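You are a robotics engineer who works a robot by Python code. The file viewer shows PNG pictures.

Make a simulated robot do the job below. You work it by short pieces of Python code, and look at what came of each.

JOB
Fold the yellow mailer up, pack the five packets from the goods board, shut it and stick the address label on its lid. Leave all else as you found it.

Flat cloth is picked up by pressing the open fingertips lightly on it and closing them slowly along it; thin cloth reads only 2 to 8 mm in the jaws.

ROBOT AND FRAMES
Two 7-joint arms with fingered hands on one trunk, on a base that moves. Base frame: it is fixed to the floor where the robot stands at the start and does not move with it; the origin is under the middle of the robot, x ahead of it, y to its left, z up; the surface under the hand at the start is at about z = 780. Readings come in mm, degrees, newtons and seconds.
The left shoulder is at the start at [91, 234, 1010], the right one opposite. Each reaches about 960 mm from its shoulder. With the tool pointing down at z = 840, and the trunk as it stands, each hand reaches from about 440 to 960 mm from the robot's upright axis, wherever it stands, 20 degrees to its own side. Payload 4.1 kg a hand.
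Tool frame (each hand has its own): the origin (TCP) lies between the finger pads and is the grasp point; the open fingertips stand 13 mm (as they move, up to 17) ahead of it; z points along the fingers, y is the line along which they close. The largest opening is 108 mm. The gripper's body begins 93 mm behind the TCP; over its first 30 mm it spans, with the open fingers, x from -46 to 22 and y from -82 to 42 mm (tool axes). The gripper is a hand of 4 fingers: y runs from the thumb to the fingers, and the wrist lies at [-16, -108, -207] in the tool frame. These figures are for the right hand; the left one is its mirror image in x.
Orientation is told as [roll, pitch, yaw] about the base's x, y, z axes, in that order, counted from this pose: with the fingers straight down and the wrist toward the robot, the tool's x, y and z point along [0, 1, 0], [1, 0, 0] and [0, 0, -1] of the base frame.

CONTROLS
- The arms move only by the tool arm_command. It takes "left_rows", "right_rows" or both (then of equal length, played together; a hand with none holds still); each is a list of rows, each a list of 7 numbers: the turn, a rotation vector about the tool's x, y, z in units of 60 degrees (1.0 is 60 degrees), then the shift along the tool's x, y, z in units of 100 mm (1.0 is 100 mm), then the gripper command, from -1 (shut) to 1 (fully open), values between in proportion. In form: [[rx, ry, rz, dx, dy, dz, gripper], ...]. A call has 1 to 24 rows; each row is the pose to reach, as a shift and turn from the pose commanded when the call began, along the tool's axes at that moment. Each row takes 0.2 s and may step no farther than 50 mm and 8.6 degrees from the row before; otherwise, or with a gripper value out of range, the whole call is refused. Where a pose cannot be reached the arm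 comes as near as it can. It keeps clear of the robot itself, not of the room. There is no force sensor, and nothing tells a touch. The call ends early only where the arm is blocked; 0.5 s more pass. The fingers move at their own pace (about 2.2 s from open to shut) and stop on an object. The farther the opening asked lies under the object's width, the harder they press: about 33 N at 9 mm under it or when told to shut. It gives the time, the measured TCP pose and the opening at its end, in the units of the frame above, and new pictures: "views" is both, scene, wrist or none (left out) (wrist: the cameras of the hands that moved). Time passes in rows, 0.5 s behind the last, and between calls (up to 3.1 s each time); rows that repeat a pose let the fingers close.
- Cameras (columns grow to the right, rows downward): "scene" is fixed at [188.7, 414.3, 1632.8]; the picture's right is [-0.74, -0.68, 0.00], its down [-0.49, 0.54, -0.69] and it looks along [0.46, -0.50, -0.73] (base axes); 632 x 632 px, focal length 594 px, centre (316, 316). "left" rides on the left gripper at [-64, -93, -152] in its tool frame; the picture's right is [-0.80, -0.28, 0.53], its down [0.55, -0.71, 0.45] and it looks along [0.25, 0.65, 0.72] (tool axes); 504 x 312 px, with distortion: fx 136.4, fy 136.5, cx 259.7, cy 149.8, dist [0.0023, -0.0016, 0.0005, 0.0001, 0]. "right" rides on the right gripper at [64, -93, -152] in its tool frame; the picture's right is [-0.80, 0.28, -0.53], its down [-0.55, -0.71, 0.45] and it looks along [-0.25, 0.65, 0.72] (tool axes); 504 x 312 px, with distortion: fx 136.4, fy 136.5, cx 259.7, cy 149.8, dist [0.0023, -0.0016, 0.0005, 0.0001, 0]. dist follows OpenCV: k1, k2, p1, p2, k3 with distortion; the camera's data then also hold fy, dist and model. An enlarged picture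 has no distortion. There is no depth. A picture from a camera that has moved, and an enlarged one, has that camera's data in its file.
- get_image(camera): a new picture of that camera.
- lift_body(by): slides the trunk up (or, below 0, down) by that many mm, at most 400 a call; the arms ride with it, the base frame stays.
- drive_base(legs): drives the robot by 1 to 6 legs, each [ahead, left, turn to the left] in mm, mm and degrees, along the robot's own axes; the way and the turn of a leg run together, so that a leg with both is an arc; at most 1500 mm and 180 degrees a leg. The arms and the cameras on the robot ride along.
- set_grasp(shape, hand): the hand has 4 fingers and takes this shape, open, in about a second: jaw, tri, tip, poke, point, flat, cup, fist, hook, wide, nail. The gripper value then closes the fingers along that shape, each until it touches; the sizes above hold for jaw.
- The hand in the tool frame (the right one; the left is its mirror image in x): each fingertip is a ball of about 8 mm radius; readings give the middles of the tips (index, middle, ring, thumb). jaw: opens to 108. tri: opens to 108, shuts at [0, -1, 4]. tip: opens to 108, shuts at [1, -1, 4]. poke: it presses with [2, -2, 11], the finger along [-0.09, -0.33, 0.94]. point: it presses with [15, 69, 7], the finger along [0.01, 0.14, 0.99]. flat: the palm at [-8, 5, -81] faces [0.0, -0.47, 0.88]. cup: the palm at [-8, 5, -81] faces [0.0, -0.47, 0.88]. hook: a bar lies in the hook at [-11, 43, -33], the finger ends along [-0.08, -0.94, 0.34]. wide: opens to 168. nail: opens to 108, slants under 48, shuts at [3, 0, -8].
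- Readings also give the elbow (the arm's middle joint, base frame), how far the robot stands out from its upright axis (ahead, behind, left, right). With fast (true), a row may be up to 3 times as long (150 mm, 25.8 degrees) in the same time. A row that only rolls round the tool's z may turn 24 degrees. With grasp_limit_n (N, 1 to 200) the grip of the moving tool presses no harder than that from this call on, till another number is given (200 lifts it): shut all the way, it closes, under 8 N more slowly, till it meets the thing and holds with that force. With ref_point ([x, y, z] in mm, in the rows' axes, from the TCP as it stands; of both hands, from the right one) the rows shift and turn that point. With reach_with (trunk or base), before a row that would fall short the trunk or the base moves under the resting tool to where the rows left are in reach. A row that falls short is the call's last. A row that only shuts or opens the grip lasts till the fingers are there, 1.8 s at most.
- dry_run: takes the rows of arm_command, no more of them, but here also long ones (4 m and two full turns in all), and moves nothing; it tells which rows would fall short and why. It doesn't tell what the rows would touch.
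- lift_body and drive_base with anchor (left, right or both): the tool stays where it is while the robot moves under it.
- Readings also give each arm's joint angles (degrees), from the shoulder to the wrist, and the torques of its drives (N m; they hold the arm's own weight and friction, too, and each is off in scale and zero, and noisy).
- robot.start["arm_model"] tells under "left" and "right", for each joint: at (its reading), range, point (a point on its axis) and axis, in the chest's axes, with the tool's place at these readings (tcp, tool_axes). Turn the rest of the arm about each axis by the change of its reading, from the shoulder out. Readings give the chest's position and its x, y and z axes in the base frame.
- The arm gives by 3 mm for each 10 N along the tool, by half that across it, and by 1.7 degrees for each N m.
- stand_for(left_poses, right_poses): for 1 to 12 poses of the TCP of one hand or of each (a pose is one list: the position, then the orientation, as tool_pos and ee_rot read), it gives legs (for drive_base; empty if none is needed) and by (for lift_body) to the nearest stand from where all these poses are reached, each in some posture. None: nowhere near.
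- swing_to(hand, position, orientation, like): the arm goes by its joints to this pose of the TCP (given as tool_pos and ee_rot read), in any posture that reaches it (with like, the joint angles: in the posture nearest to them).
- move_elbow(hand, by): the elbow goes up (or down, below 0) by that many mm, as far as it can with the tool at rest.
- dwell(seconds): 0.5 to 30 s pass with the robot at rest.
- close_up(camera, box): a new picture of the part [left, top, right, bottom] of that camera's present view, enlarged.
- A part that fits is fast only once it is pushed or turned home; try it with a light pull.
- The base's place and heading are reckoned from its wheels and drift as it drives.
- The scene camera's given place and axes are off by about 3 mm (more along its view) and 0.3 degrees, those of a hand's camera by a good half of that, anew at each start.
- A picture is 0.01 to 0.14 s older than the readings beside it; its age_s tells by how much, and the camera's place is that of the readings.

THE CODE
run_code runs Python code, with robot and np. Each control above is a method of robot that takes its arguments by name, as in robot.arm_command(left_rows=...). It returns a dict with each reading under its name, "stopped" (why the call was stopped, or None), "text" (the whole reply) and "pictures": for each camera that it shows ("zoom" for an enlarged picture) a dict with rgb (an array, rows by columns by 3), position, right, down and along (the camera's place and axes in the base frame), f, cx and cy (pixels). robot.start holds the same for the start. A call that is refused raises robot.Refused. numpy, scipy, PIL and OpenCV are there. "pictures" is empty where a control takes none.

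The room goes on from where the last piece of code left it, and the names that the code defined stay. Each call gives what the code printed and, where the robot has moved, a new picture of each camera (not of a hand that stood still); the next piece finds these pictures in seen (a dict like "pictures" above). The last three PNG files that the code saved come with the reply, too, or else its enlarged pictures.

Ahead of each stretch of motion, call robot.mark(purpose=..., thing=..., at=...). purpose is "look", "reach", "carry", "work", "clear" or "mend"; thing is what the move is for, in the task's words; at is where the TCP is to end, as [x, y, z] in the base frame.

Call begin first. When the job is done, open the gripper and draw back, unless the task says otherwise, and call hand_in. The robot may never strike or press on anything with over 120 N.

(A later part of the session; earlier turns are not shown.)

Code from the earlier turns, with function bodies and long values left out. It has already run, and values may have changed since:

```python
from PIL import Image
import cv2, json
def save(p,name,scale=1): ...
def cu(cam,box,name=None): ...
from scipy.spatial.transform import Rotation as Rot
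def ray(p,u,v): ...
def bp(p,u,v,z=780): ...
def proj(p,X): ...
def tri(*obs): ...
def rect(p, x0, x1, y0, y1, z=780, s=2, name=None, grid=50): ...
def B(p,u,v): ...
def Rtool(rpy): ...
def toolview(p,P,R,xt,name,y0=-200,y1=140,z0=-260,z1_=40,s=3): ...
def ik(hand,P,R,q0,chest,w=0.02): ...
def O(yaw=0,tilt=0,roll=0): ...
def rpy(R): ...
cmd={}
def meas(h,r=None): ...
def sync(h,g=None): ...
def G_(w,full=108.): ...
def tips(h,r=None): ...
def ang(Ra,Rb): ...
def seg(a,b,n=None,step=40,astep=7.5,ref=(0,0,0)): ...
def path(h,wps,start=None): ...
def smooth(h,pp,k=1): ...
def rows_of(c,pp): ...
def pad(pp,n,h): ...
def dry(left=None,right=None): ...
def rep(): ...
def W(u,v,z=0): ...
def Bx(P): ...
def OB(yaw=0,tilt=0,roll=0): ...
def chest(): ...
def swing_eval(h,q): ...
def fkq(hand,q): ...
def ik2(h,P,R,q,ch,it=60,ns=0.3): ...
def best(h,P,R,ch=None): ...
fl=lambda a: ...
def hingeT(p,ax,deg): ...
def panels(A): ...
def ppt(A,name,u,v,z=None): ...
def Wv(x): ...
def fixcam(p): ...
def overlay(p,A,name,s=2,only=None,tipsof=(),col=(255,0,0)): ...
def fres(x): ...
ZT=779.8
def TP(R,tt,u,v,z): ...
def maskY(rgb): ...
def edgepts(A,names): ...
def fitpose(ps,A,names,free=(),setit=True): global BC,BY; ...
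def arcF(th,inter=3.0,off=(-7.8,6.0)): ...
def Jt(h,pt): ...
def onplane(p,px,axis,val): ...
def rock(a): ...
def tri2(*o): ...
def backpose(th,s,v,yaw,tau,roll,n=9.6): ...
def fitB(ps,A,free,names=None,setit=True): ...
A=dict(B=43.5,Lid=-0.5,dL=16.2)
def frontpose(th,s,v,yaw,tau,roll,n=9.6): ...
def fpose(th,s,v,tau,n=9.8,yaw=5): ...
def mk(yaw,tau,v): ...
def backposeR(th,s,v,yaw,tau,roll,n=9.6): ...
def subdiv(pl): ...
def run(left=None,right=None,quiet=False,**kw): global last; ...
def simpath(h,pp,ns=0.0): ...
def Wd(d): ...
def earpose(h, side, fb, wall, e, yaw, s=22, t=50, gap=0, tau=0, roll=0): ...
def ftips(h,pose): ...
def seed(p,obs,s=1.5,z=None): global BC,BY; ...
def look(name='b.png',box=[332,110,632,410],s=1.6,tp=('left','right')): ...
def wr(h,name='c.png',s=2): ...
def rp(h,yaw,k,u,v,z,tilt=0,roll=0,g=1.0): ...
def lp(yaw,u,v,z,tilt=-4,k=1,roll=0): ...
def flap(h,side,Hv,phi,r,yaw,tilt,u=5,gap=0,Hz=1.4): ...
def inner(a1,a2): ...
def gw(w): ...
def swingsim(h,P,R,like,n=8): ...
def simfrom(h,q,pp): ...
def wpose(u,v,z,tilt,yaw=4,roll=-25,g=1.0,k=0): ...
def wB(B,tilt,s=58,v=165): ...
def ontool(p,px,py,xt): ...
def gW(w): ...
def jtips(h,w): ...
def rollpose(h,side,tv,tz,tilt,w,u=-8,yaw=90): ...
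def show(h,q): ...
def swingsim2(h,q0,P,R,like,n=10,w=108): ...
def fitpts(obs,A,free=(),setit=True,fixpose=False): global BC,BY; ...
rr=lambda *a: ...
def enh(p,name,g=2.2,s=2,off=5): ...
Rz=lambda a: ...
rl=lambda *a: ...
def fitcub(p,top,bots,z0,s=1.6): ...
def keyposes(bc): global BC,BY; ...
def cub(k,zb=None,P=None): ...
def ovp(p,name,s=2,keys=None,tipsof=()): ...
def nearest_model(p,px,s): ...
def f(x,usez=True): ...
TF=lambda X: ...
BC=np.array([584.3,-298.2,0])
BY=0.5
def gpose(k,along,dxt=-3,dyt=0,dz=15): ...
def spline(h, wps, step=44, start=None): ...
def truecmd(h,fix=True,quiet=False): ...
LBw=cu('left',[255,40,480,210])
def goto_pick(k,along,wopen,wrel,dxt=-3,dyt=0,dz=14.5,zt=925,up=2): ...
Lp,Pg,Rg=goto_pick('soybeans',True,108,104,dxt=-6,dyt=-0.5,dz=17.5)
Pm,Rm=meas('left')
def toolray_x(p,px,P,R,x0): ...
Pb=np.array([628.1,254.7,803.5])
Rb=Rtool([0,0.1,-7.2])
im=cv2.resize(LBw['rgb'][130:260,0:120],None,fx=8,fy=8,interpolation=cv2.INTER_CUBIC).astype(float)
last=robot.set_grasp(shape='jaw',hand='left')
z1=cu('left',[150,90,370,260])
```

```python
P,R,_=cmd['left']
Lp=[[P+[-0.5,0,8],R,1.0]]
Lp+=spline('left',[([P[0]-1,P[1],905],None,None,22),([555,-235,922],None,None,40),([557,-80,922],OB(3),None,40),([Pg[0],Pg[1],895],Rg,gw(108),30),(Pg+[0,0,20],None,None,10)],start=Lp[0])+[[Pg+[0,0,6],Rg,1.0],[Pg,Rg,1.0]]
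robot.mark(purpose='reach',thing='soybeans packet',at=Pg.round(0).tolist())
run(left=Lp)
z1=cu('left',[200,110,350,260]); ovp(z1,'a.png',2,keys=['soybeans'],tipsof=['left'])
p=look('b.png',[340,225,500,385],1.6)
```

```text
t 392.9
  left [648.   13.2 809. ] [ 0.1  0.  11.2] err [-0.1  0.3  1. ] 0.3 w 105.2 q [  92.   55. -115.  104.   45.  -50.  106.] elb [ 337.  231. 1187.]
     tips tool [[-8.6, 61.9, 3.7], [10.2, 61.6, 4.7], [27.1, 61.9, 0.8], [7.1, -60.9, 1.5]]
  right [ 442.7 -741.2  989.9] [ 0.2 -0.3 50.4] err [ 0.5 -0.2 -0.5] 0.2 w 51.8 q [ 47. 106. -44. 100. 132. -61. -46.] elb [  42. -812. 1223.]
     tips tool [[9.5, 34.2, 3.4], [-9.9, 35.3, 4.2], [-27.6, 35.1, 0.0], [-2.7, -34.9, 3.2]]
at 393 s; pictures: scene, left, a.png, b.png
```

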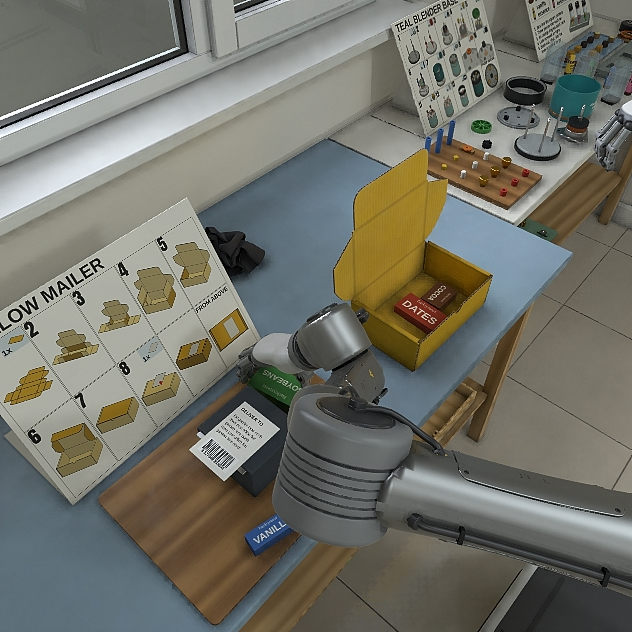

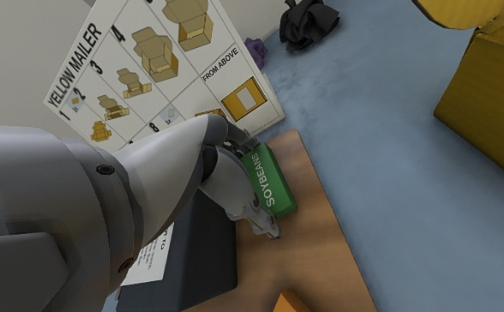

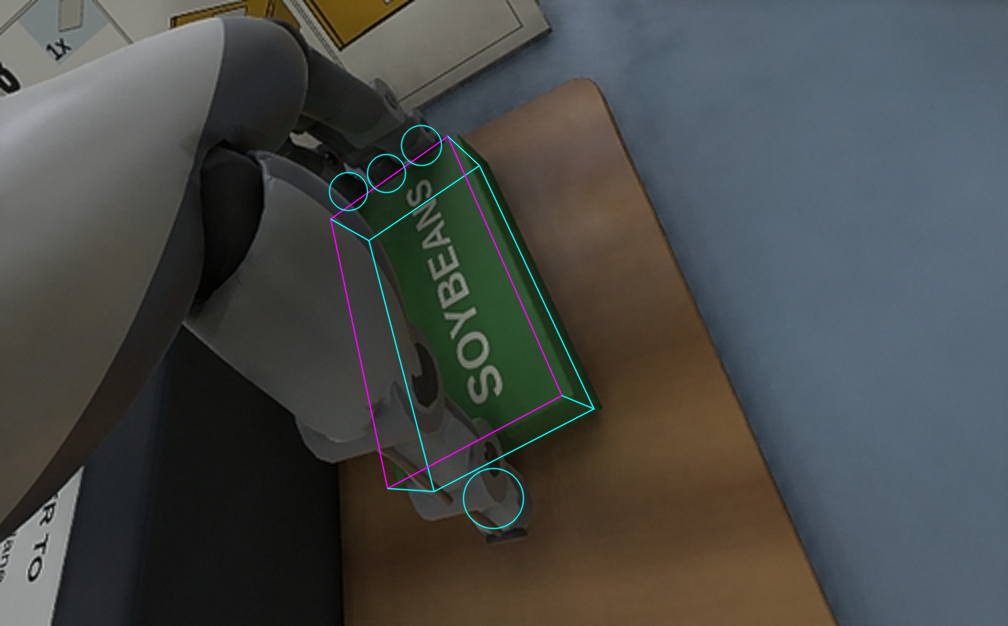

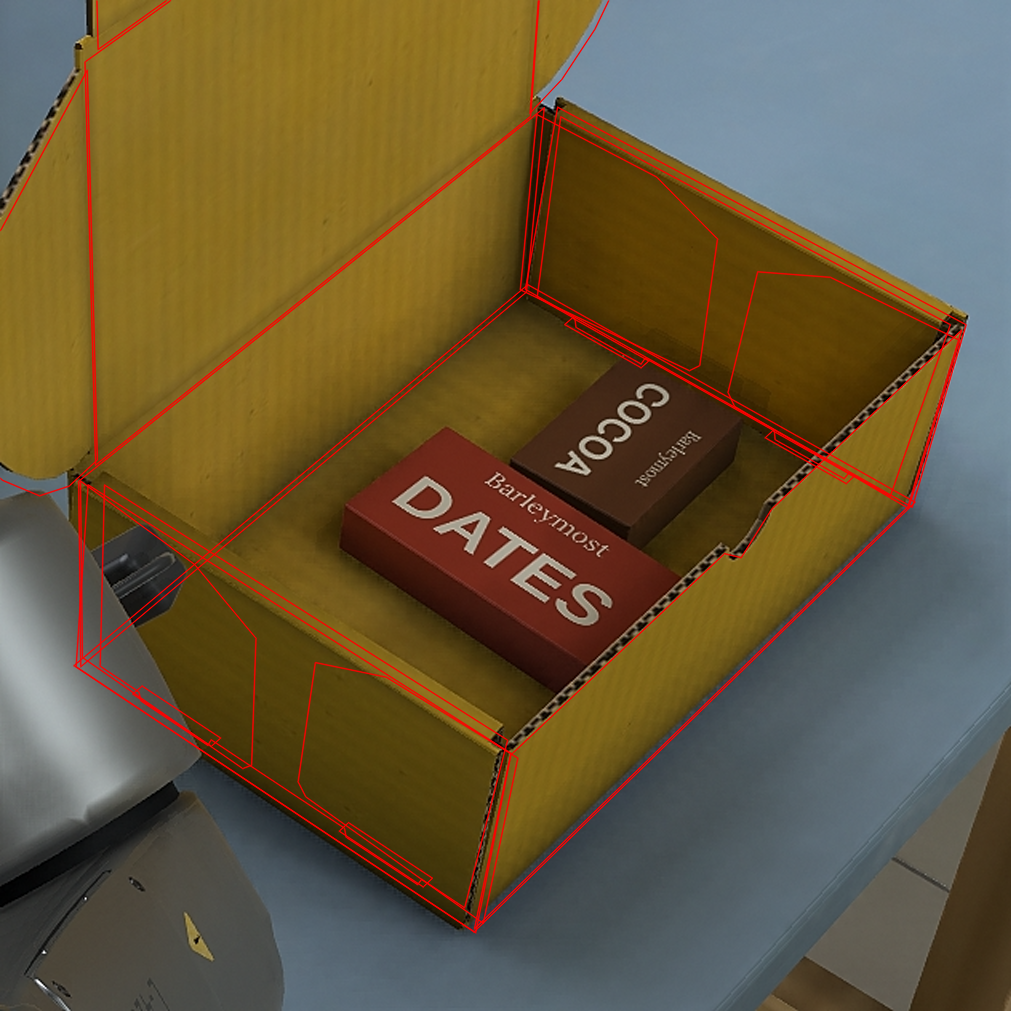

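```python
q=fixcam(p); d=[]
for a,b in [((512,753),(504,745)),((964,328),(958,324)),((82,481),(74,473))]:
    d.append(bp(q,b[0]/1.6,b[1]/1.6,ZT+79)-bp(q,a[0]/1.6,a[1]/1.6,ZT+79))
print(np.round(d,1))
BC=BC+np.mean(d,0); BY+=np.degrees((d[1][0]-d[0][0])/230); print(BC,BY)
for px in [(341,547),(556,690)]: print('dates bottom',Bx(bp(q,px[0]/1.6,px[1]/1.6,ZT+5)).round(1))
for px in [(447,428),(343,510)]: print('dates top',Bx(bp(q,px[0]/1.6,px[1]/1.6,ZT+22)).round(1))
run(left=[[Pg,Rg,-1]],grasp_limit_n=12)
z1=cu('left',[200,110,350,260]); ovp(z1,'a.png',2,keys=['soybeans'],tipsof=['left'])
```

```text
[[ 3.3 -0.8 -0. ]
 [ 2.3 -0.3  0. ]
 [ 3.8 -0.9  0. ]]
[ 587.4 -298.9   -0. ] 0.24652601594578455
dates bottom [41.7 24.8  5. ]
dates bottom [-42.4  27.7   5. ]
dates top [ 40.5 -25.2  22. ]
dates top [42.1 25.8 22. ]
t 394.0
  left [648.   13.3 808.8] [ 0.1  0.  11.3] err [-0.1  0.4  0.8] 0.2 w 99.0 q [  92.   55. -115.  104.   45.  -50.  106.] elb [ 337.  231. 1187.]
     tips tool [[-9.8, 58.6, 4.0], [9.7, 59.0, 4.0], [26.8, 58.3, 0.4], [5.9, -54.6, 2.7]]
  right [ 442.7 -741.3  989.8] [ 0.2 -0.3 50.4] err [ 0.5 -0.3 -0.6] 0.2 w 51.8 q [ 47. 106. -44. 100. 132. -61. -46.] elb [  42. -812. 1223.]
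     tips tool [[9.5, 34.2, 3.4], [-9.9, 35.3, 4.2], [-27.6, 35.1, 0.0], [-2.7, -34.9, 3.2]]
at 394 s; pictures: scene, left, a.png
```

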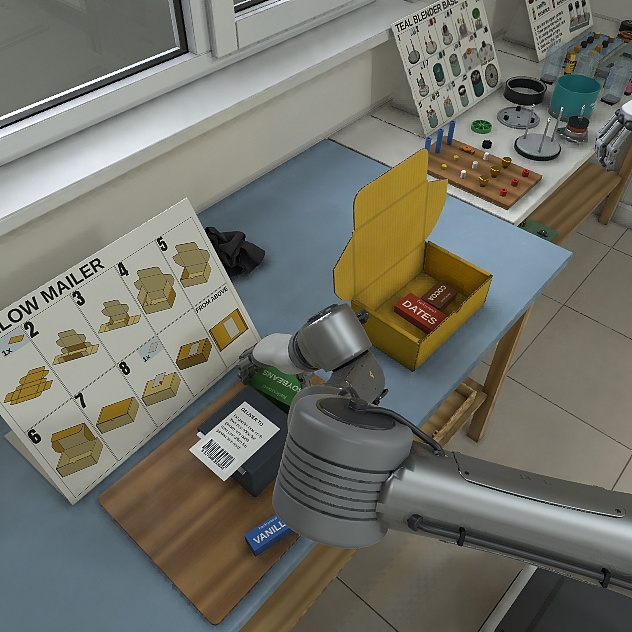

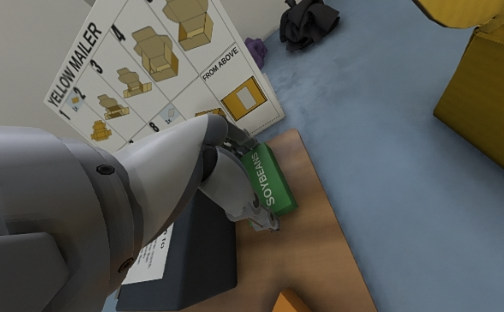

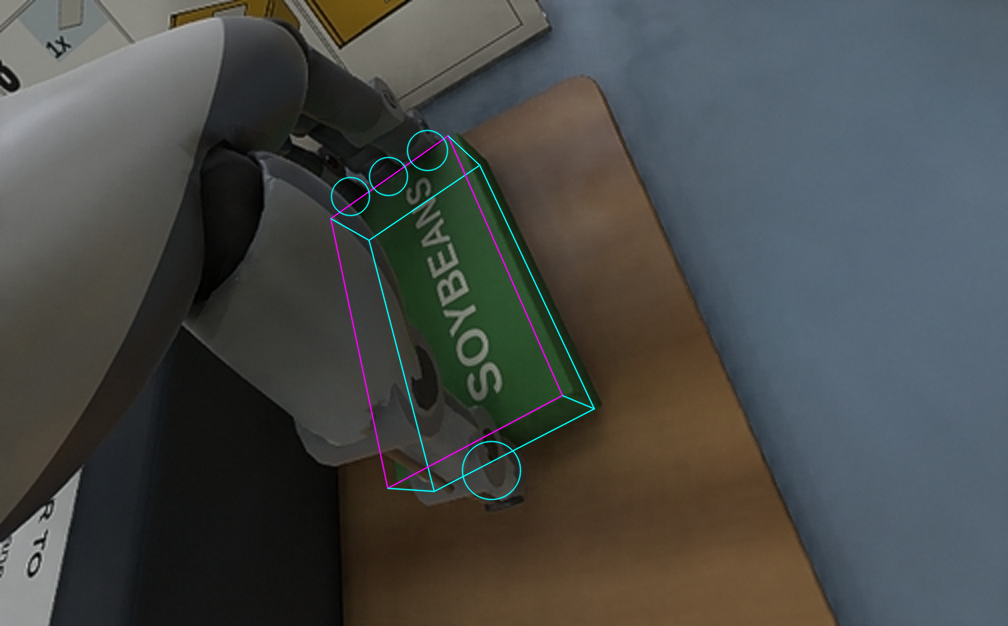

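```python
P=cmd['left'][0]; Pp=W(-4.5,56,0); Pp[2]=803.5
Lp=[[P+[0,0,10],Rg,-1]]
Lp+=spline('left',[([P[0],P[1]-3,880],None,None,25),([559,-70,915],OB(2),None,40),([561,-215,915],OB(0),None,25),([Pp[0],Pp[1],908],None,None,18),(Pp+[0,0,20],None,None)],start=Lp[0])+[[Pp+[0,0,6],OB(0),-1],[Pp,OB(0),-1]]
print(np.array([r_[0] for r_ in Lp]).round(0).tolist())
robot.mark(purpose='carry',thing='soybeans packet',at=Pp.round(0).tolist())
run(left=Lp)
z1=cu('left',[130,90,350,260]); overlay(z1,A,'a.png',s=2,tipsof=['left'])
```

```text
[[648.0, 13.0, 818.0], [648.0, 10.0, 861.0], [626.0, -10.0, 889.0], [595.0, -38.0, 901.0], [568.0, -70.0, 911.0], [560.0, -112.0, 915.0], [560.0, -155.0, 915.0], [561.0, -198.0, 915.0], [578.0, -237.0, 908.0], [583.0, -243.0, 867.0], [583.0, -243.0, 837.0], [583.0, -243.0, 824.0], [583.0, -243.0, 810.0], [583.0, -243.0, 804.0]]
t 397.3
  left [ 582.4 -242.5  803.1] [0.1 0.  0.4] err [-0.3  0.4 -0.4] 0.2 w 97.8 q [  96.   30. -111.  104.   48.  -61.  116.] elb [ 395.   65. 1179.]
     tips tool [[-9.8, 58.6, 4.0], [9.7, 59.0, 4.0], [26.8, 58.3, 0.4], [5.9, -54.6, 2.7]]
  right [ 442.6 -741.3  989.8] [ 0.2 -0.3 50.4] err [ 0.4 -0.3 -0.6] 0.2 w 51.8 q [ 47. 106. -45. 101. 132. -61. -46.] elb [  38. -812. 1227.]
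     tips tool [[9.5, 34.2, 3.4], [-9.9, 35.3, 4.2], [-27.6, 35.1, 0.0], [-2.7, -34.9, 3.2]]
at 397 s; pictures: scene, left, a.png
```

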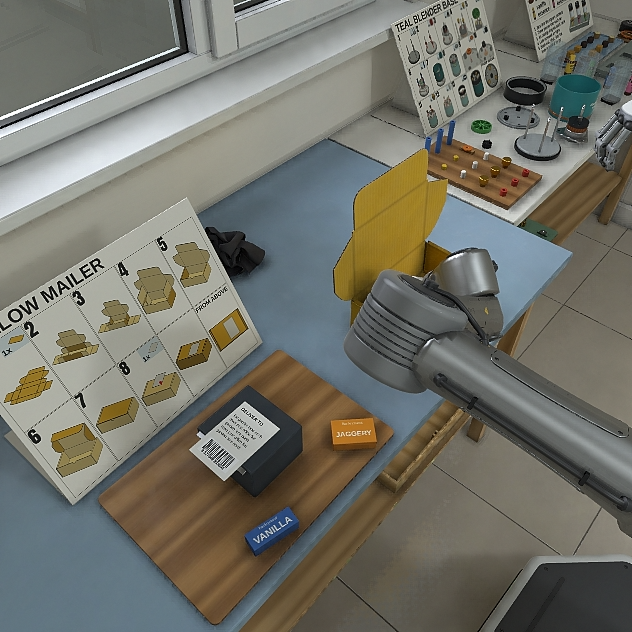

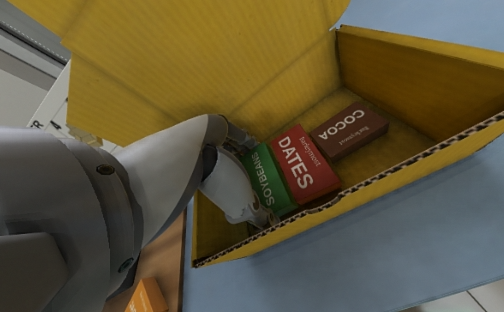

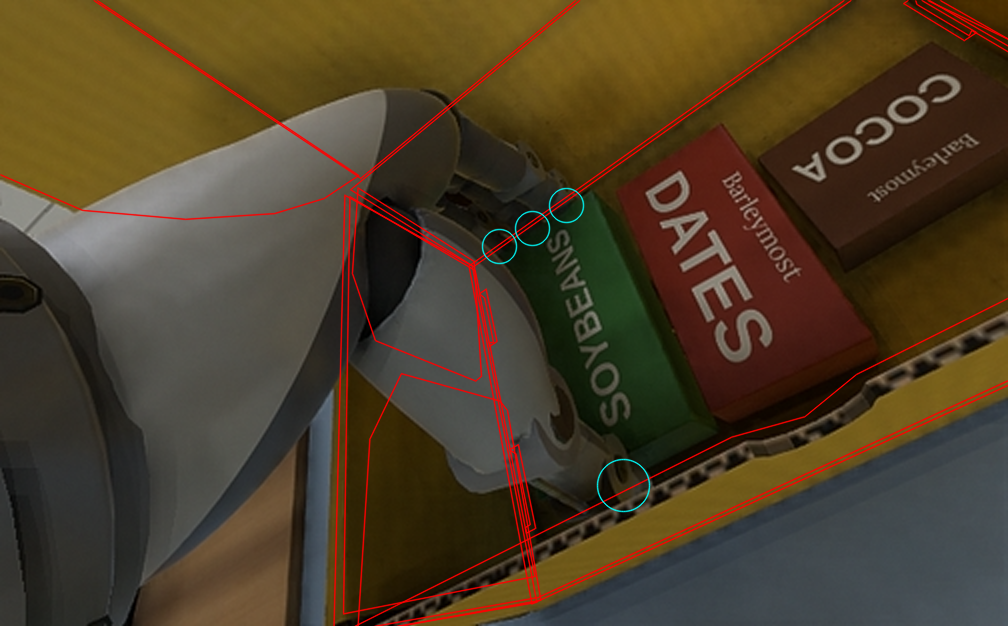

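```python
robot.mark(purpose='clear',thing='soybeans packet',at=cmd['left'][0].round(0).tolist())
P,R,_=cmd['left']
run(left=[[P,R,1.0]])
for along in (True,False):
    Pg,Rg,wg=gpose('jaggery',along,dxt=-4,dz=15.5)
    Lp=spline('left',[([P[0],P[1],905],None,None,20),([548,-170,912],None,gw(95),30),([Pg[0],Pg[1],890],Rg,gw(wg+13),30),(Pg+[0,0,20],None,None,10)])
    print(len(Lp)); dry(left=Lp); print(simpath('left',Lp)[-1])
```

```text
t 398.5
  left [ 582.7 -242.6  803.1] [0.1 0.  0.4] err [ 0.   0.3 -0.4] 0.2 w 107.5 q [  96.   30. -111.  104.   48.  -61.  116.] elb [ 395.   65. 1179.]
     tips tool [[-9.4, 61.3, 4.1], [10.3, 62.1, 3.3], [26.4, 60.8, -0.2], [6.6, -60.0, 2.1]]
  right [ 442.8 -741.3  989.7] [ 0.2 -0.3 50.4] err [ 0.6 -0.3 -0.7] 0.2 w 51.8 q [ 47. 106. -45. 101. 132. -61. -46.] elb [  38. -812. 1227.]
     tips tool [[9.5, 34.2, 3.4], [-9.9, 35.3, 4.2], [-27.6, 35.1, 0.0], [-2.7, -34.9, 3.2]]
13
every row is in reach
left fingertips at the last pose, as now bent (base frame): [[549.0, 37.0, 822.0], [535.0, 51.0, 822.0], [522.0, 61.0, 826.0], [456.0, -42.0, 824.0]]
[  97.   53. -116.  129.   58.  -84.  151.    0.  345.  208. 1219.]
13
every row is in reach
left fingertips at the last pose, as now bent (base frame): [[535.0, -50.0, 822.0], [548.0, -37.0, 822.0], [559.0, -23.0, 826.0], [456.0, 43.0, 824.0]]
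[  92.   73. -120.  126.   35.  -23.   65.    0.  255.  318. 1212.]
at 399 s; pictures: scene, left
```

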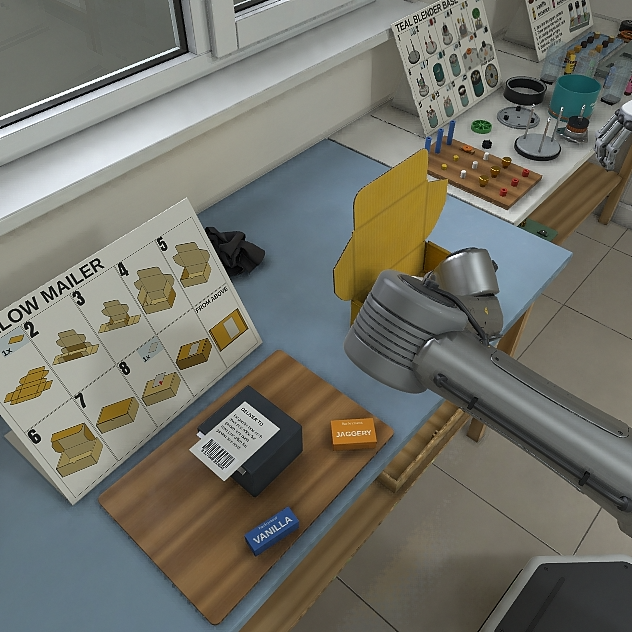

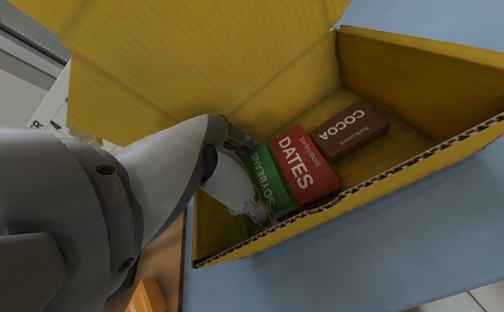

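```python
P,R,_=cmd['left']
Pg,Rg,wg=gpose('jaggery',False,dxt=-4,dz=16)
Lp=[[P+[0,0,10],R,1.0]]
Lp+=spline('left',[([P[0],P[1],905],None,None,20),([545,-170,912],O(-10),gw(90),30),([Pg[0],Pg[1],880],Rg,gw(58),30),(Pg+[0,0,20],None,None,10)],start=Lp[0])+[[Pg+[0,0,6],Rg,gw(58)],[Pg,Rg,gw(58)]]
robot.mark(purpose='reach',thing='jaggery packet',at=Pg.round(0).tolist())
run(left=Lp)
z1=cu('left',[200,120,350,260]); ovp(z1,'a.png',2,keys=['jaggery'],tipsof=['left'])
p=look('b.png',[340,225,500,385],1.6)
```

```text
t 401.6
  left [495.2  -1.3 807.6] [  0.1   0.3 -42.1] err [-0.3  1.1  1.1] 0.4 w 57.8 q [  88.   73. -118.  125.   32.  -24.   65.] elb [ 253.  321. 1194.]
     tips tool [[-9.1, 37.0, 5.0], [9.8, 36.8, 3.5], [26.7, 38.2, -0.1], [4.2, -37.0, 2.9]]
  right [ 442.9 -741.   989.8] [ 0.2 -0.3 50.4] err [ 0.7  0.  -0.6] 0.2 w 51.8 q [ 47. 106. -45. 100. 132. -61. -46.] elb [  41. -810. 1223.]
     tips tool [[9.5, 34.2, 3.4], [-9.9, 35.3, 4.2], [-27.6, 35.1, 0.0], [-2.7, -34.9, 3.2]]
at 402 s; pictures: scene, left, a.png, b.png
```

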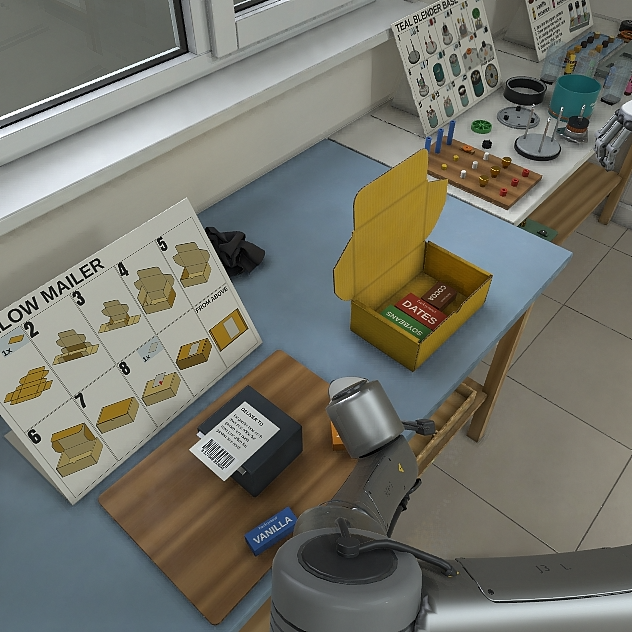

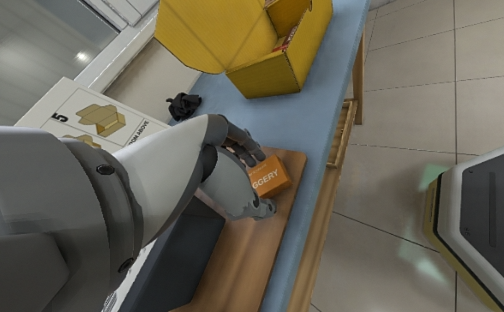

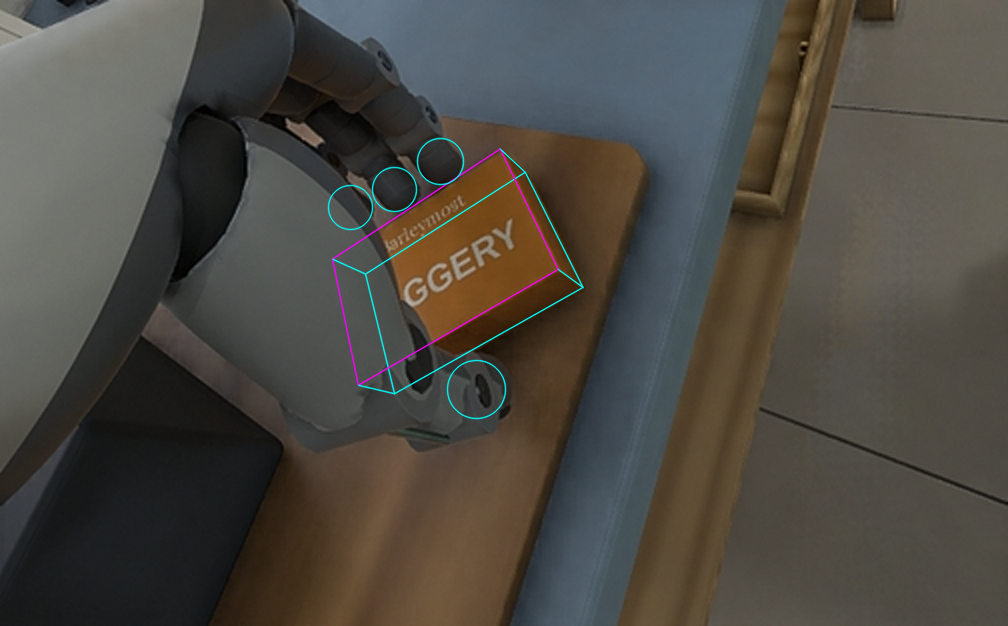

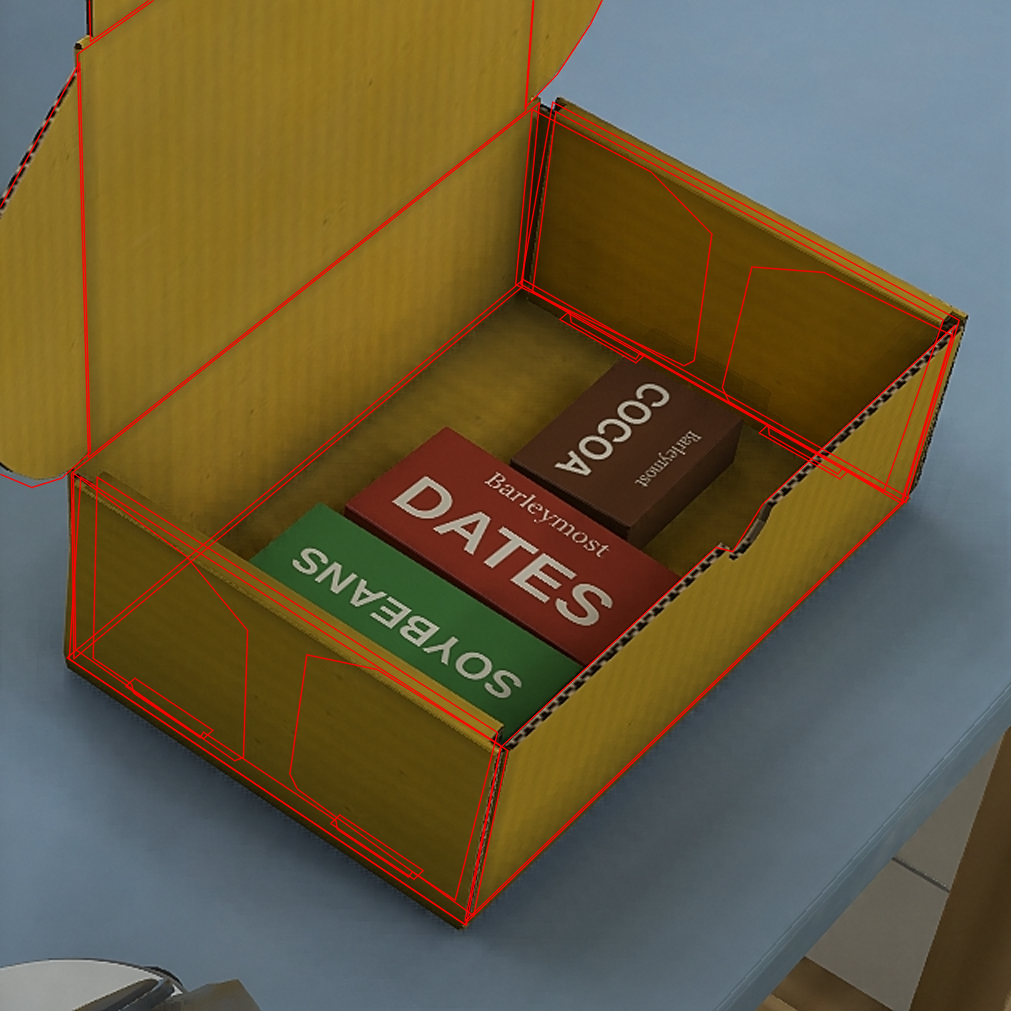

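```python
run(left=[[Pg,Rg,-1]],grasp_limit_n=12,quiet=True); print(last['left_gripper_width'],last['left_fingertips'],last['left_tool_pos'])
assert 38<last['left_gripper_width']<47
P=cmd['left'][0]; Pp=W(-3,-59,0); Pp[2]=820
Lp=[[P+[0,0,12],Rg,-1]]
Lp+=spline('left',[([P[0]+3,P[1]-8,895],None,None,35),([555,-185,912],O(-8),None,50),([Pp[0],Pp[1],908],OB(0),None,30),(Pp+[0,0,20],None,None)],start=Lp[0])+[[Pp+[0,0,6],OB(0),-1],[Pp,OB(0),-1]]
robot.mark(purpose='carry',thing='jaggery packet',at=Pp.round(0).tolist())
run(left=Lp)
z1=cu('left',[150,90,370,260]); overlay(z1,A,'a.png',s=2,tipsof=['left'])
```

```text
39.9 [[-9.4, 26.5, 3.0], [10.2, 27.6, 3.9], [28.6, 27.6, 0.4], [1.7, -28.2, 2.8]] [495.3, -2.2, 808.1]
t 406.8
  left [ 585.  -357.   821.6] [-0.   0.1  0.4] err [0.3 0.9 1.6] 0.2 w 40.1 q [ 101.   15. -108.   90.   59.  -62.  113.] elb [ 391.  -40. 1182.]
     tips tool [[-7.6, 26.1, 4.0], [9.5, 27.1, 4.0], [28.6, 27.6, 0.4], [1.7, -28.2, 2.8]]
  right [ 442.2 -741.4  990.1] [ 0.2 -0.3 50.4] err [-0.  -0.4 -0.3] 0.2 w 51.8 q [ 47. 106. -44. 101. 132. -61. -46.] elb [  41. -811. 1225.]
     tips tool [[9.5, 34.2, 3.4], [-9.9, 35.3, 4.2], [-27.6, 35.1, 0.0], [-2.7, -34.9, 3.2]]
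at 407 s; pictures: scene, left, a.png
```

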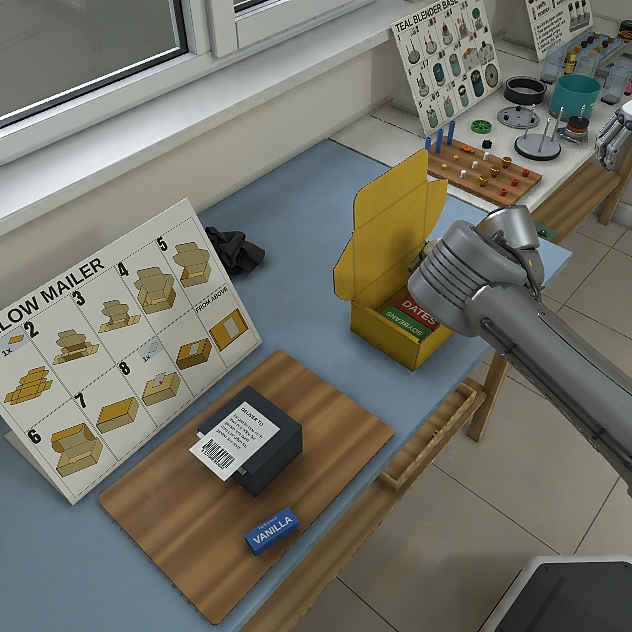

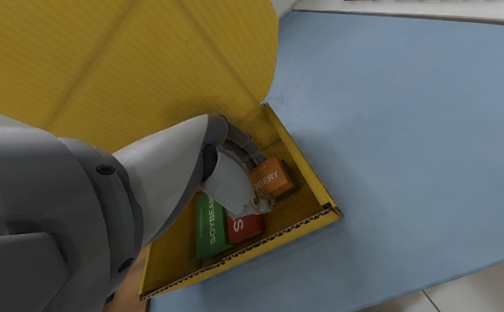

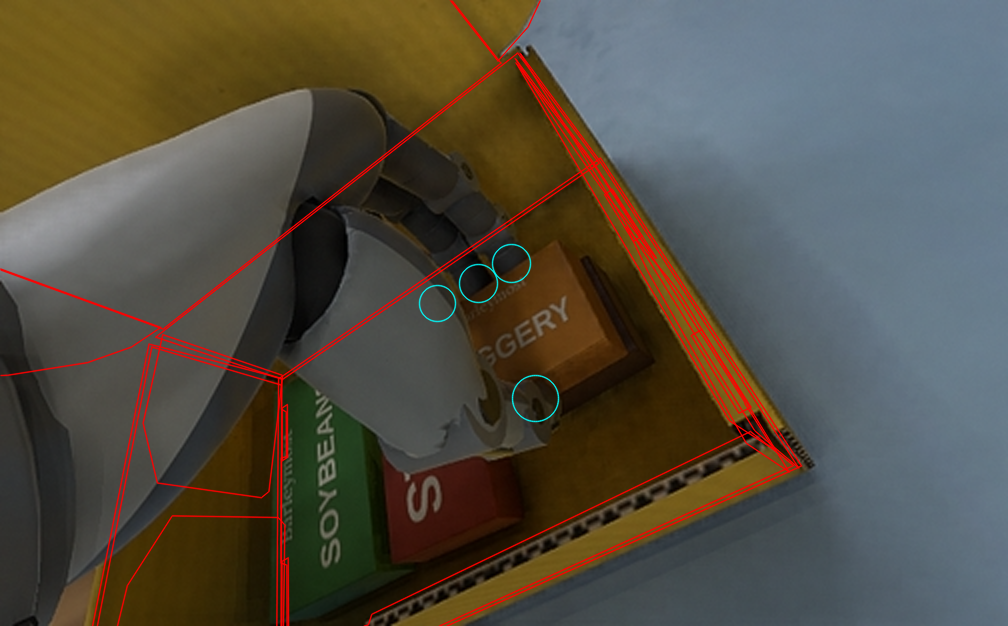

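```python
P,R,_=cmd['left']
robot.mark(purpose='clear',thing='jaggery packet',at=P.round(0).tolist())
run(left=[[P,R,gw(55)]],quiet=True); print(last['left_gripper_width'],last['left_fingertips'])
assert last['left_gripper_width']>51
Pg,Rg,wg=gpose('vanilla',False,dxt=2,dyt=-1,dz=16.5)
Lp=spline('left',[([P[0],P[1],905],None,None,25),([535,-170,912],None,gw(50),60),([Pg[0],Pg[1],900],Rg,gw(40),35),(Pg+[0,0,20],None,None,10)])+[[Pg+[0,0,6],Rg,gw(40)],[Pg,Rg,gw(40)]]
t=dry(left=Lp); assert 'every row' in t
robot.mark(purpose='reach',thing='vanilla packet',at=Pg.round(0).tolist())
run(left=Lp)
z1=cu('left',[200,120,350,260]); ovp(z1,'a.png',2,keys=['vanilla'],tipsof=['left'])
p=look('b.png',[340,225,500,385],1.3)
```

```text
53.4 [[-8.8, 35.3, 5.2], [8.4, 35.0, 3.9], [28.2, 36.0, 0.5], [3.3, -36.3, 2.5]]
every row is in reach
left fingertips at the last pose, as now bent (base frame): [[508.0, 189.0, 802.0], [512.0, 207.0, 803.0], [517.0, 225.0, 807.0], [441.0, 215.0, 804.0]]
t 413.1
  left [475.7 203.6 807.2] [ -0.2  -0.1 -11.6] err [-0.3 -1.2  0.2] 0.3 w 42.4 q [  81.   94. -120.  123.   25.  -24.   79.] elb [ 130.  387. 1206.]
     tips tool [[-9.5, 28.4, 4.0], [10.3, 27.9, 4.3], [28.0, 28.1, 1.4], [2.0, -28.5, 3.7]]
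  right [ 443.4 -740.6  989.4] [ 0.2 -0.3 50.4] err [ 1.2  0.4 -1. ] 0.2 w 51.8 q [ 47. 106. -45. 100. 132. -61. -46.] elb [  42. -809. 1226.]
     tips tool [[9.5, 34.2, 3.4], [-9.9, 35.3, 4.2], [-27.6, 35.1, 0.0], [-2.7, -34.9, 3.2]]
at 413 s; pictures: scene, left, a.png, b.png
```

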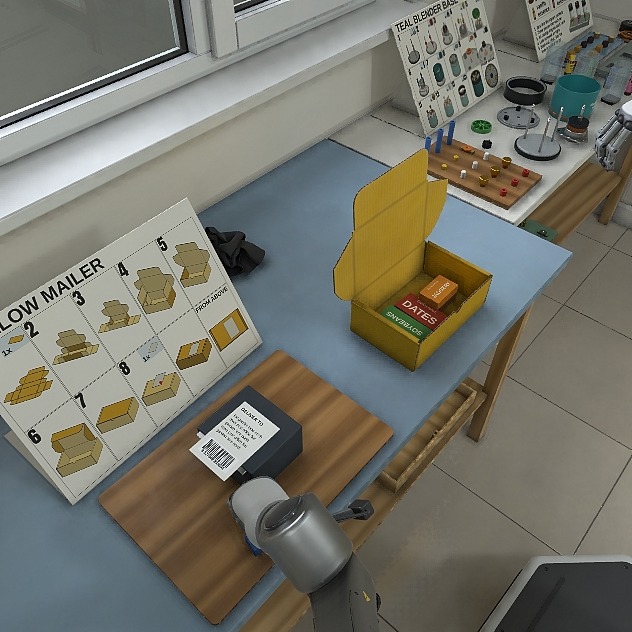

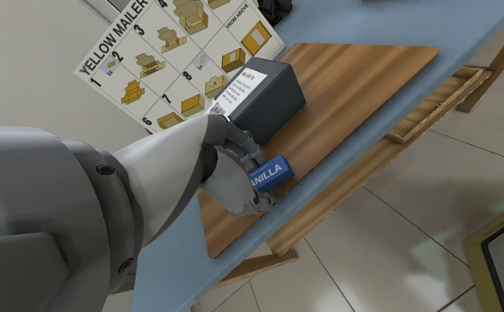

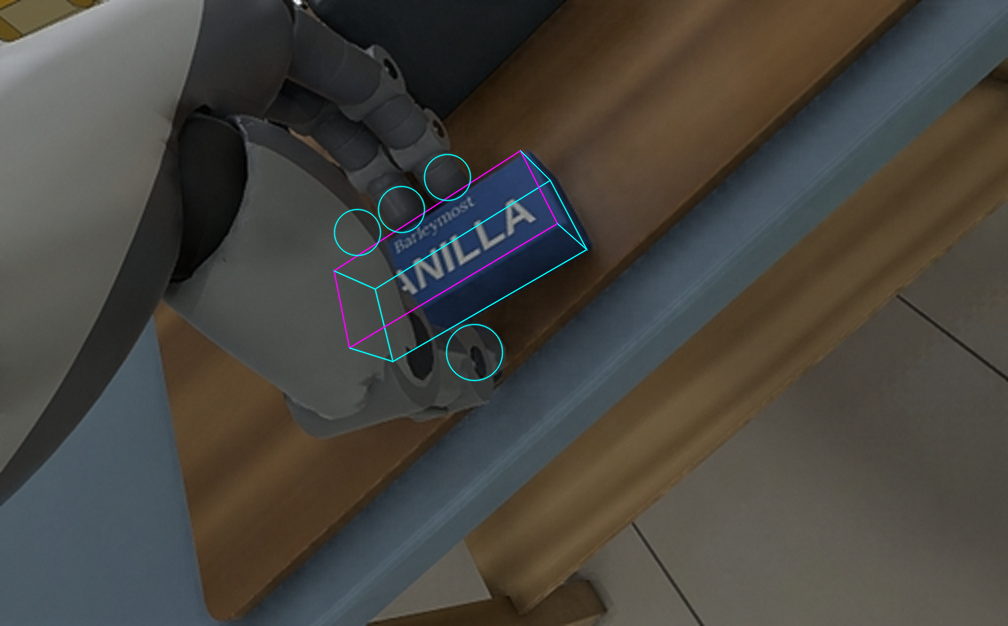

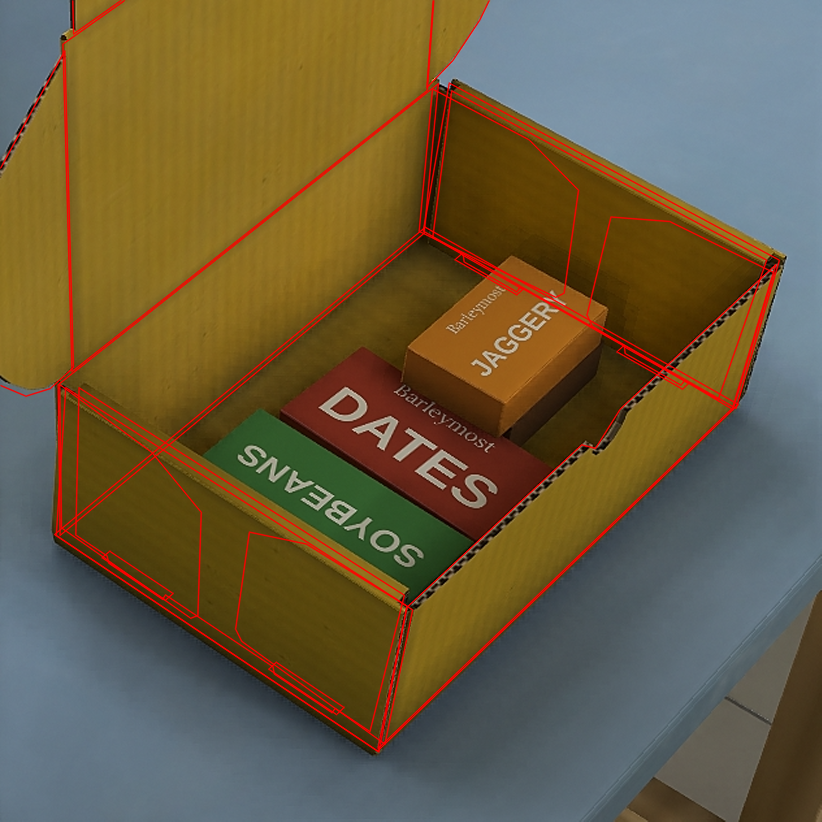

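```python
run(left=[[Pg,Rg,-1]],grasp_limit_n=12,quiet=True); print(last['left_gripper_width'],last['left_fingertips'],last['left_tool_pos'])
assert 21<last['left_gripper_width']<30
P=cmd['left'][0]; Pp=W(-5,55,0); Pp[2]=825.3
Lp=[[P+[-1,0,12],Rg,-1]]
Lp+=spline('left',[([P[0]-3,P[1],905],None,None,35),([530,-100,912],O(-3),None,50),([Pp[0],Pp[1],908],OB(0),None,25),(Pp+[0,0,20],None,None)],start=Lp[0])+[[Pp+[0,0,6],OB(0),-1],[Pp,OB(0),-1]]
robot.mark(purpose='carry',thing='vanilla packet',at=Pp.round(0).tolist())
run(left=Lp)
z1=cu('left',[150,90,370,260]); overlay(z1,A,'a.png',s=2,tipsof=['left'])
```

```text
24.4 [[-9.6, 20.0, 4.3], [10.8, 17.9, 4.7], [27.7, 15.4, -0.4], [0.6, -22.4, 3.1]] [475.7, 203.7, 807.2]
t 418.5
  left [ 583.9 -242.8  826.9] [0.  0.2 0. ] err [1.7 1.1 1.6] 0.3 w 22.0 q [  97.   31. -109.  105.   50.  -62.  113.] elb [ 393.   75. 1190.]
     tips tool [[-8.8, 19.7, 4.4], [9.7, 18.1, 4.7], [27.7, 15.4, -0.4], [0.9, -21.0, 2.8]]
  right [ 442.8 -741.8  989.4] [ 0.2 -0.3 50.4] err [ 0.6 -0.8 -1. ] 0.2 w 51.8 q [ 47. 106. -45. 101. 132. -61. -46.] elb [  42. -813. 1228.]
     tips tool [[9.5, 34.2, 3.4], [-9.9, 35.3, 4.2], [-27.6, 35.1, 0.0], [-2.7, -34.9, 3.2]]
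at 419 s; pictures: scene, left, a.png
```

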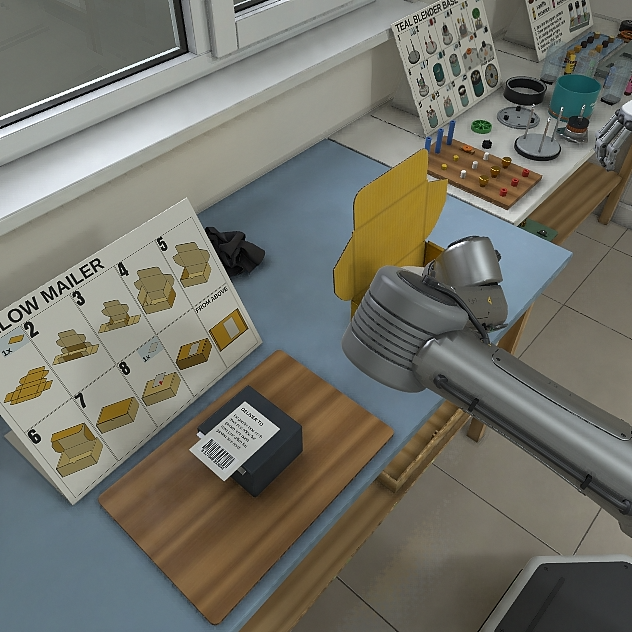

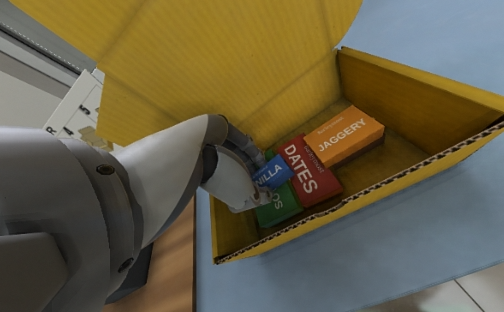

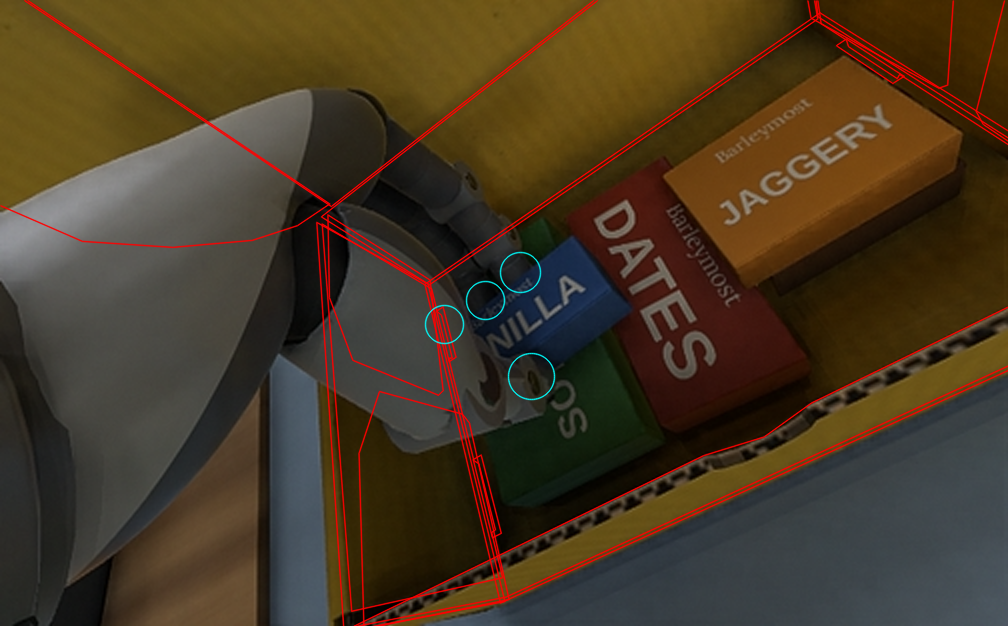

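```python
q=fixcam(seen['scene'])
b0=bp(q,262,343,782); b1=bp(q,73,503,782); e=(b1-b0)/np.linalg.norm(b1-b0); print(b0.round(0),b1.round(0))
o,d=ray(q,188,198); top=o+d*((b0-o)@e)/(d@e); print('top right',top.round(0))
def SO(h,phi=0,down=0,roll=0):
    # side pose: tool z along -v (left) / +v (right), fingers behind; phi turns z toward +u; down pitches it; roll about v (lid tilt, forward +)
    s=1 if h=='left' else -1
    z=np.array([0,-s,0.]); y=np.array([1.,0,0]); R=np.column_stack([np.cross(y,z),y,z])
    R=Rot.from_euler('x',s*down,degrees=True).as_matrix()@R
    R=Rot.from_euler('z',s*phi,degrees=True).as_matrix()@R
    R=Rot.from_euler('y',-roll,degrees=True).as_matrix()@R
    return Rot.from_euler('z',BY,degrees=True).as_matrix()@R
print(SO('left',10,10).round(2))
for h,s in (('left',1),('right',-1)):
    for phi,dn in ((0,0),(15,0),(15,15)):
        for P_ in (W(139,s*163,180),W(75,s*115,180),W(89,s*68,180)):
            q_,e_,mg,pts=best(h,P_,SO(h,phi,dn)); print(h,phi,dn,q_.round(0),round(e_,1),round(mg,1),pts[3].round(0))
    q_,e_,mg,pts=best(h,W(94,-s*72,232),OB(0)); print(h,'hold',q_.round(0),round(e_,1),round(mg,1),pts[3].round(0))
q_,e_,mg,pts=best('right',W(10,-68,160),SO('right',0,0,45)); print('tilt',q_.round(0),round(e_,1),round(mg,1),pts[3].round(0))
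print([j['range'] for j in robot.start['arm_model']['left']['joints']] if 'joints' in robot.start['arm_model']['left'] else robot.start['arm_model']['left'])
```

```text
[760. -41. 782.] [735. 375. 782.]
top right [ 906.  -32. 1045.]
[[-0.   1.   0.2]
 [ 0.2  0.2 -1. ]
 [-1.   0.  -0.2]]
left 0 0 [ 62.  48. -76.  80.  54.  19. 113.] 0.0 58.5 [ 325.  235. 1021.]
left 0 0 [ 46.  43. -54.  94.  35.   0. 117.] 0.0 49.9 [284. 233. 932.]
left 0 0 [ 48.  36. -53.  90.  33.  -2. 116.] 0.0 54.3 [303. 191. 920.]
left 15 0 [ 41.  34. -40.  87.  20.  -9. 121.] 0.0 50.5 [273. 196. 885.]
left 15 0 [ 34.  29. -37.  99.   8. -19. 125.] 0.0 44.7 [241. 175. 840.]
left 15 0 [ 36.  22. -38.  94.   5. -20. 125.] 0.0 45.5 [259. 131. 836.]
left 15 15 [ 49.  43. -51.  92.  25. -20. 122.] 0.0 50.2 [296. 233. 951.]
left 15 15 [ 43.  39. -47. 104.  14. -31. 126.] 0.0 39.8 [276. 220. 908.]
left 15 15 [ 46.  32. -48.  99.  12. -33. 125.] 0.0 44.7 [297. 176. 900.]
left hold [107.  12. -90.  64.  76. -70.  80.] 0.0 35.5 [ 379.  -71. 1225.]
right 0 0 [ 43.  39.  -8.  66. 116. -52.  23.] 0.0 47.8 [ 277. -651.  925.]
right 0 0 [ 33.  44. -14.  90. 113. -38.  35.] 0.0 51.1 [ 221. -688.  900.]
right 0 0 [ 36.  42. -20.  90. 109. -33.  39.] 0.0 53.8 [ 242. -670.  902.]
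right 15 0 [ 36.  48. -21.  86. 105. -21.  44.] 0.0 58.1 [ 232. -697.  924.]
right 15 0 [ 31.  54. -39.  98.  27.   0. 124.] 0.0 45.6 [ 195. -726.  924.]
right 15 0 [ 33.  47. -39.  97.  24.  -5. 123.] 0.0 46.8 [ 218. -692.  902.]
right 15 15 [ 38.  49. -22.  90.  79. -31.  61.] 0.0 54.1 [ 239. -700.  936.]
right 15 15 [ 40.  63. -50. 103.  29.  -9. 124.] 0.0 41.3 [ 211. -753.  997.]
right 15 15 [ 42.  57. -50. 102.  27. -14. 124.] 0.0 42.4 [ 237. -725.  974.]
right hold [103.  39. -91.  91.  71. -67.  81.] 0.0 48.1 [ 377. -524. 1244.]
tilt [ 24.  21.   8.  88. 124. -57. -25.] 0.0 39.7 [ 195. -575.  800.]
{'at': [77.15, 55.55, -44.13, 114.28, 64.99, -99.58, 66.32], 'range': [[-66.0, 170.0], [-23.0, 147.0], [-147.0, 147.0], [2.0, 144.0], [-164.0, 164.0], [-115.0, 115.0], [-172.0, 172.0]], 'point': [[66.3, 166.5, 0.4], [87.4, 235.1, 16.6], [175.3, 309.1, 18.8], [398.4, 459.7, 37.1], [450.5, 373.8, 82.5], [545.9, 197.4, 202.6], [579.3, 197.3, 158.8]], 'axis': [[0.0011, -0.9556, -0.2947], [0.2189, -0.2874, 0.9325], [-0.7645, -0.6444, -0.0192], [0.2829, -0.3086, -0.9082], [-0.2137, 0.9028, -0.3733], [-0.7278, -0.402, -0.5556], [-0.607, 0.0006, 0.7947]], 'slides': [False, False, False, False, False, False, False], 'tcp': [655.5, 181.0, -3.7], 'tool_axes': [[0.0, 1.0, -0.0007], [1.0, 0.0, 0.0065], [0.0065, -0.0007, -1.0]]}
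at 419 s; pictures: none, as the robot has not moved
```

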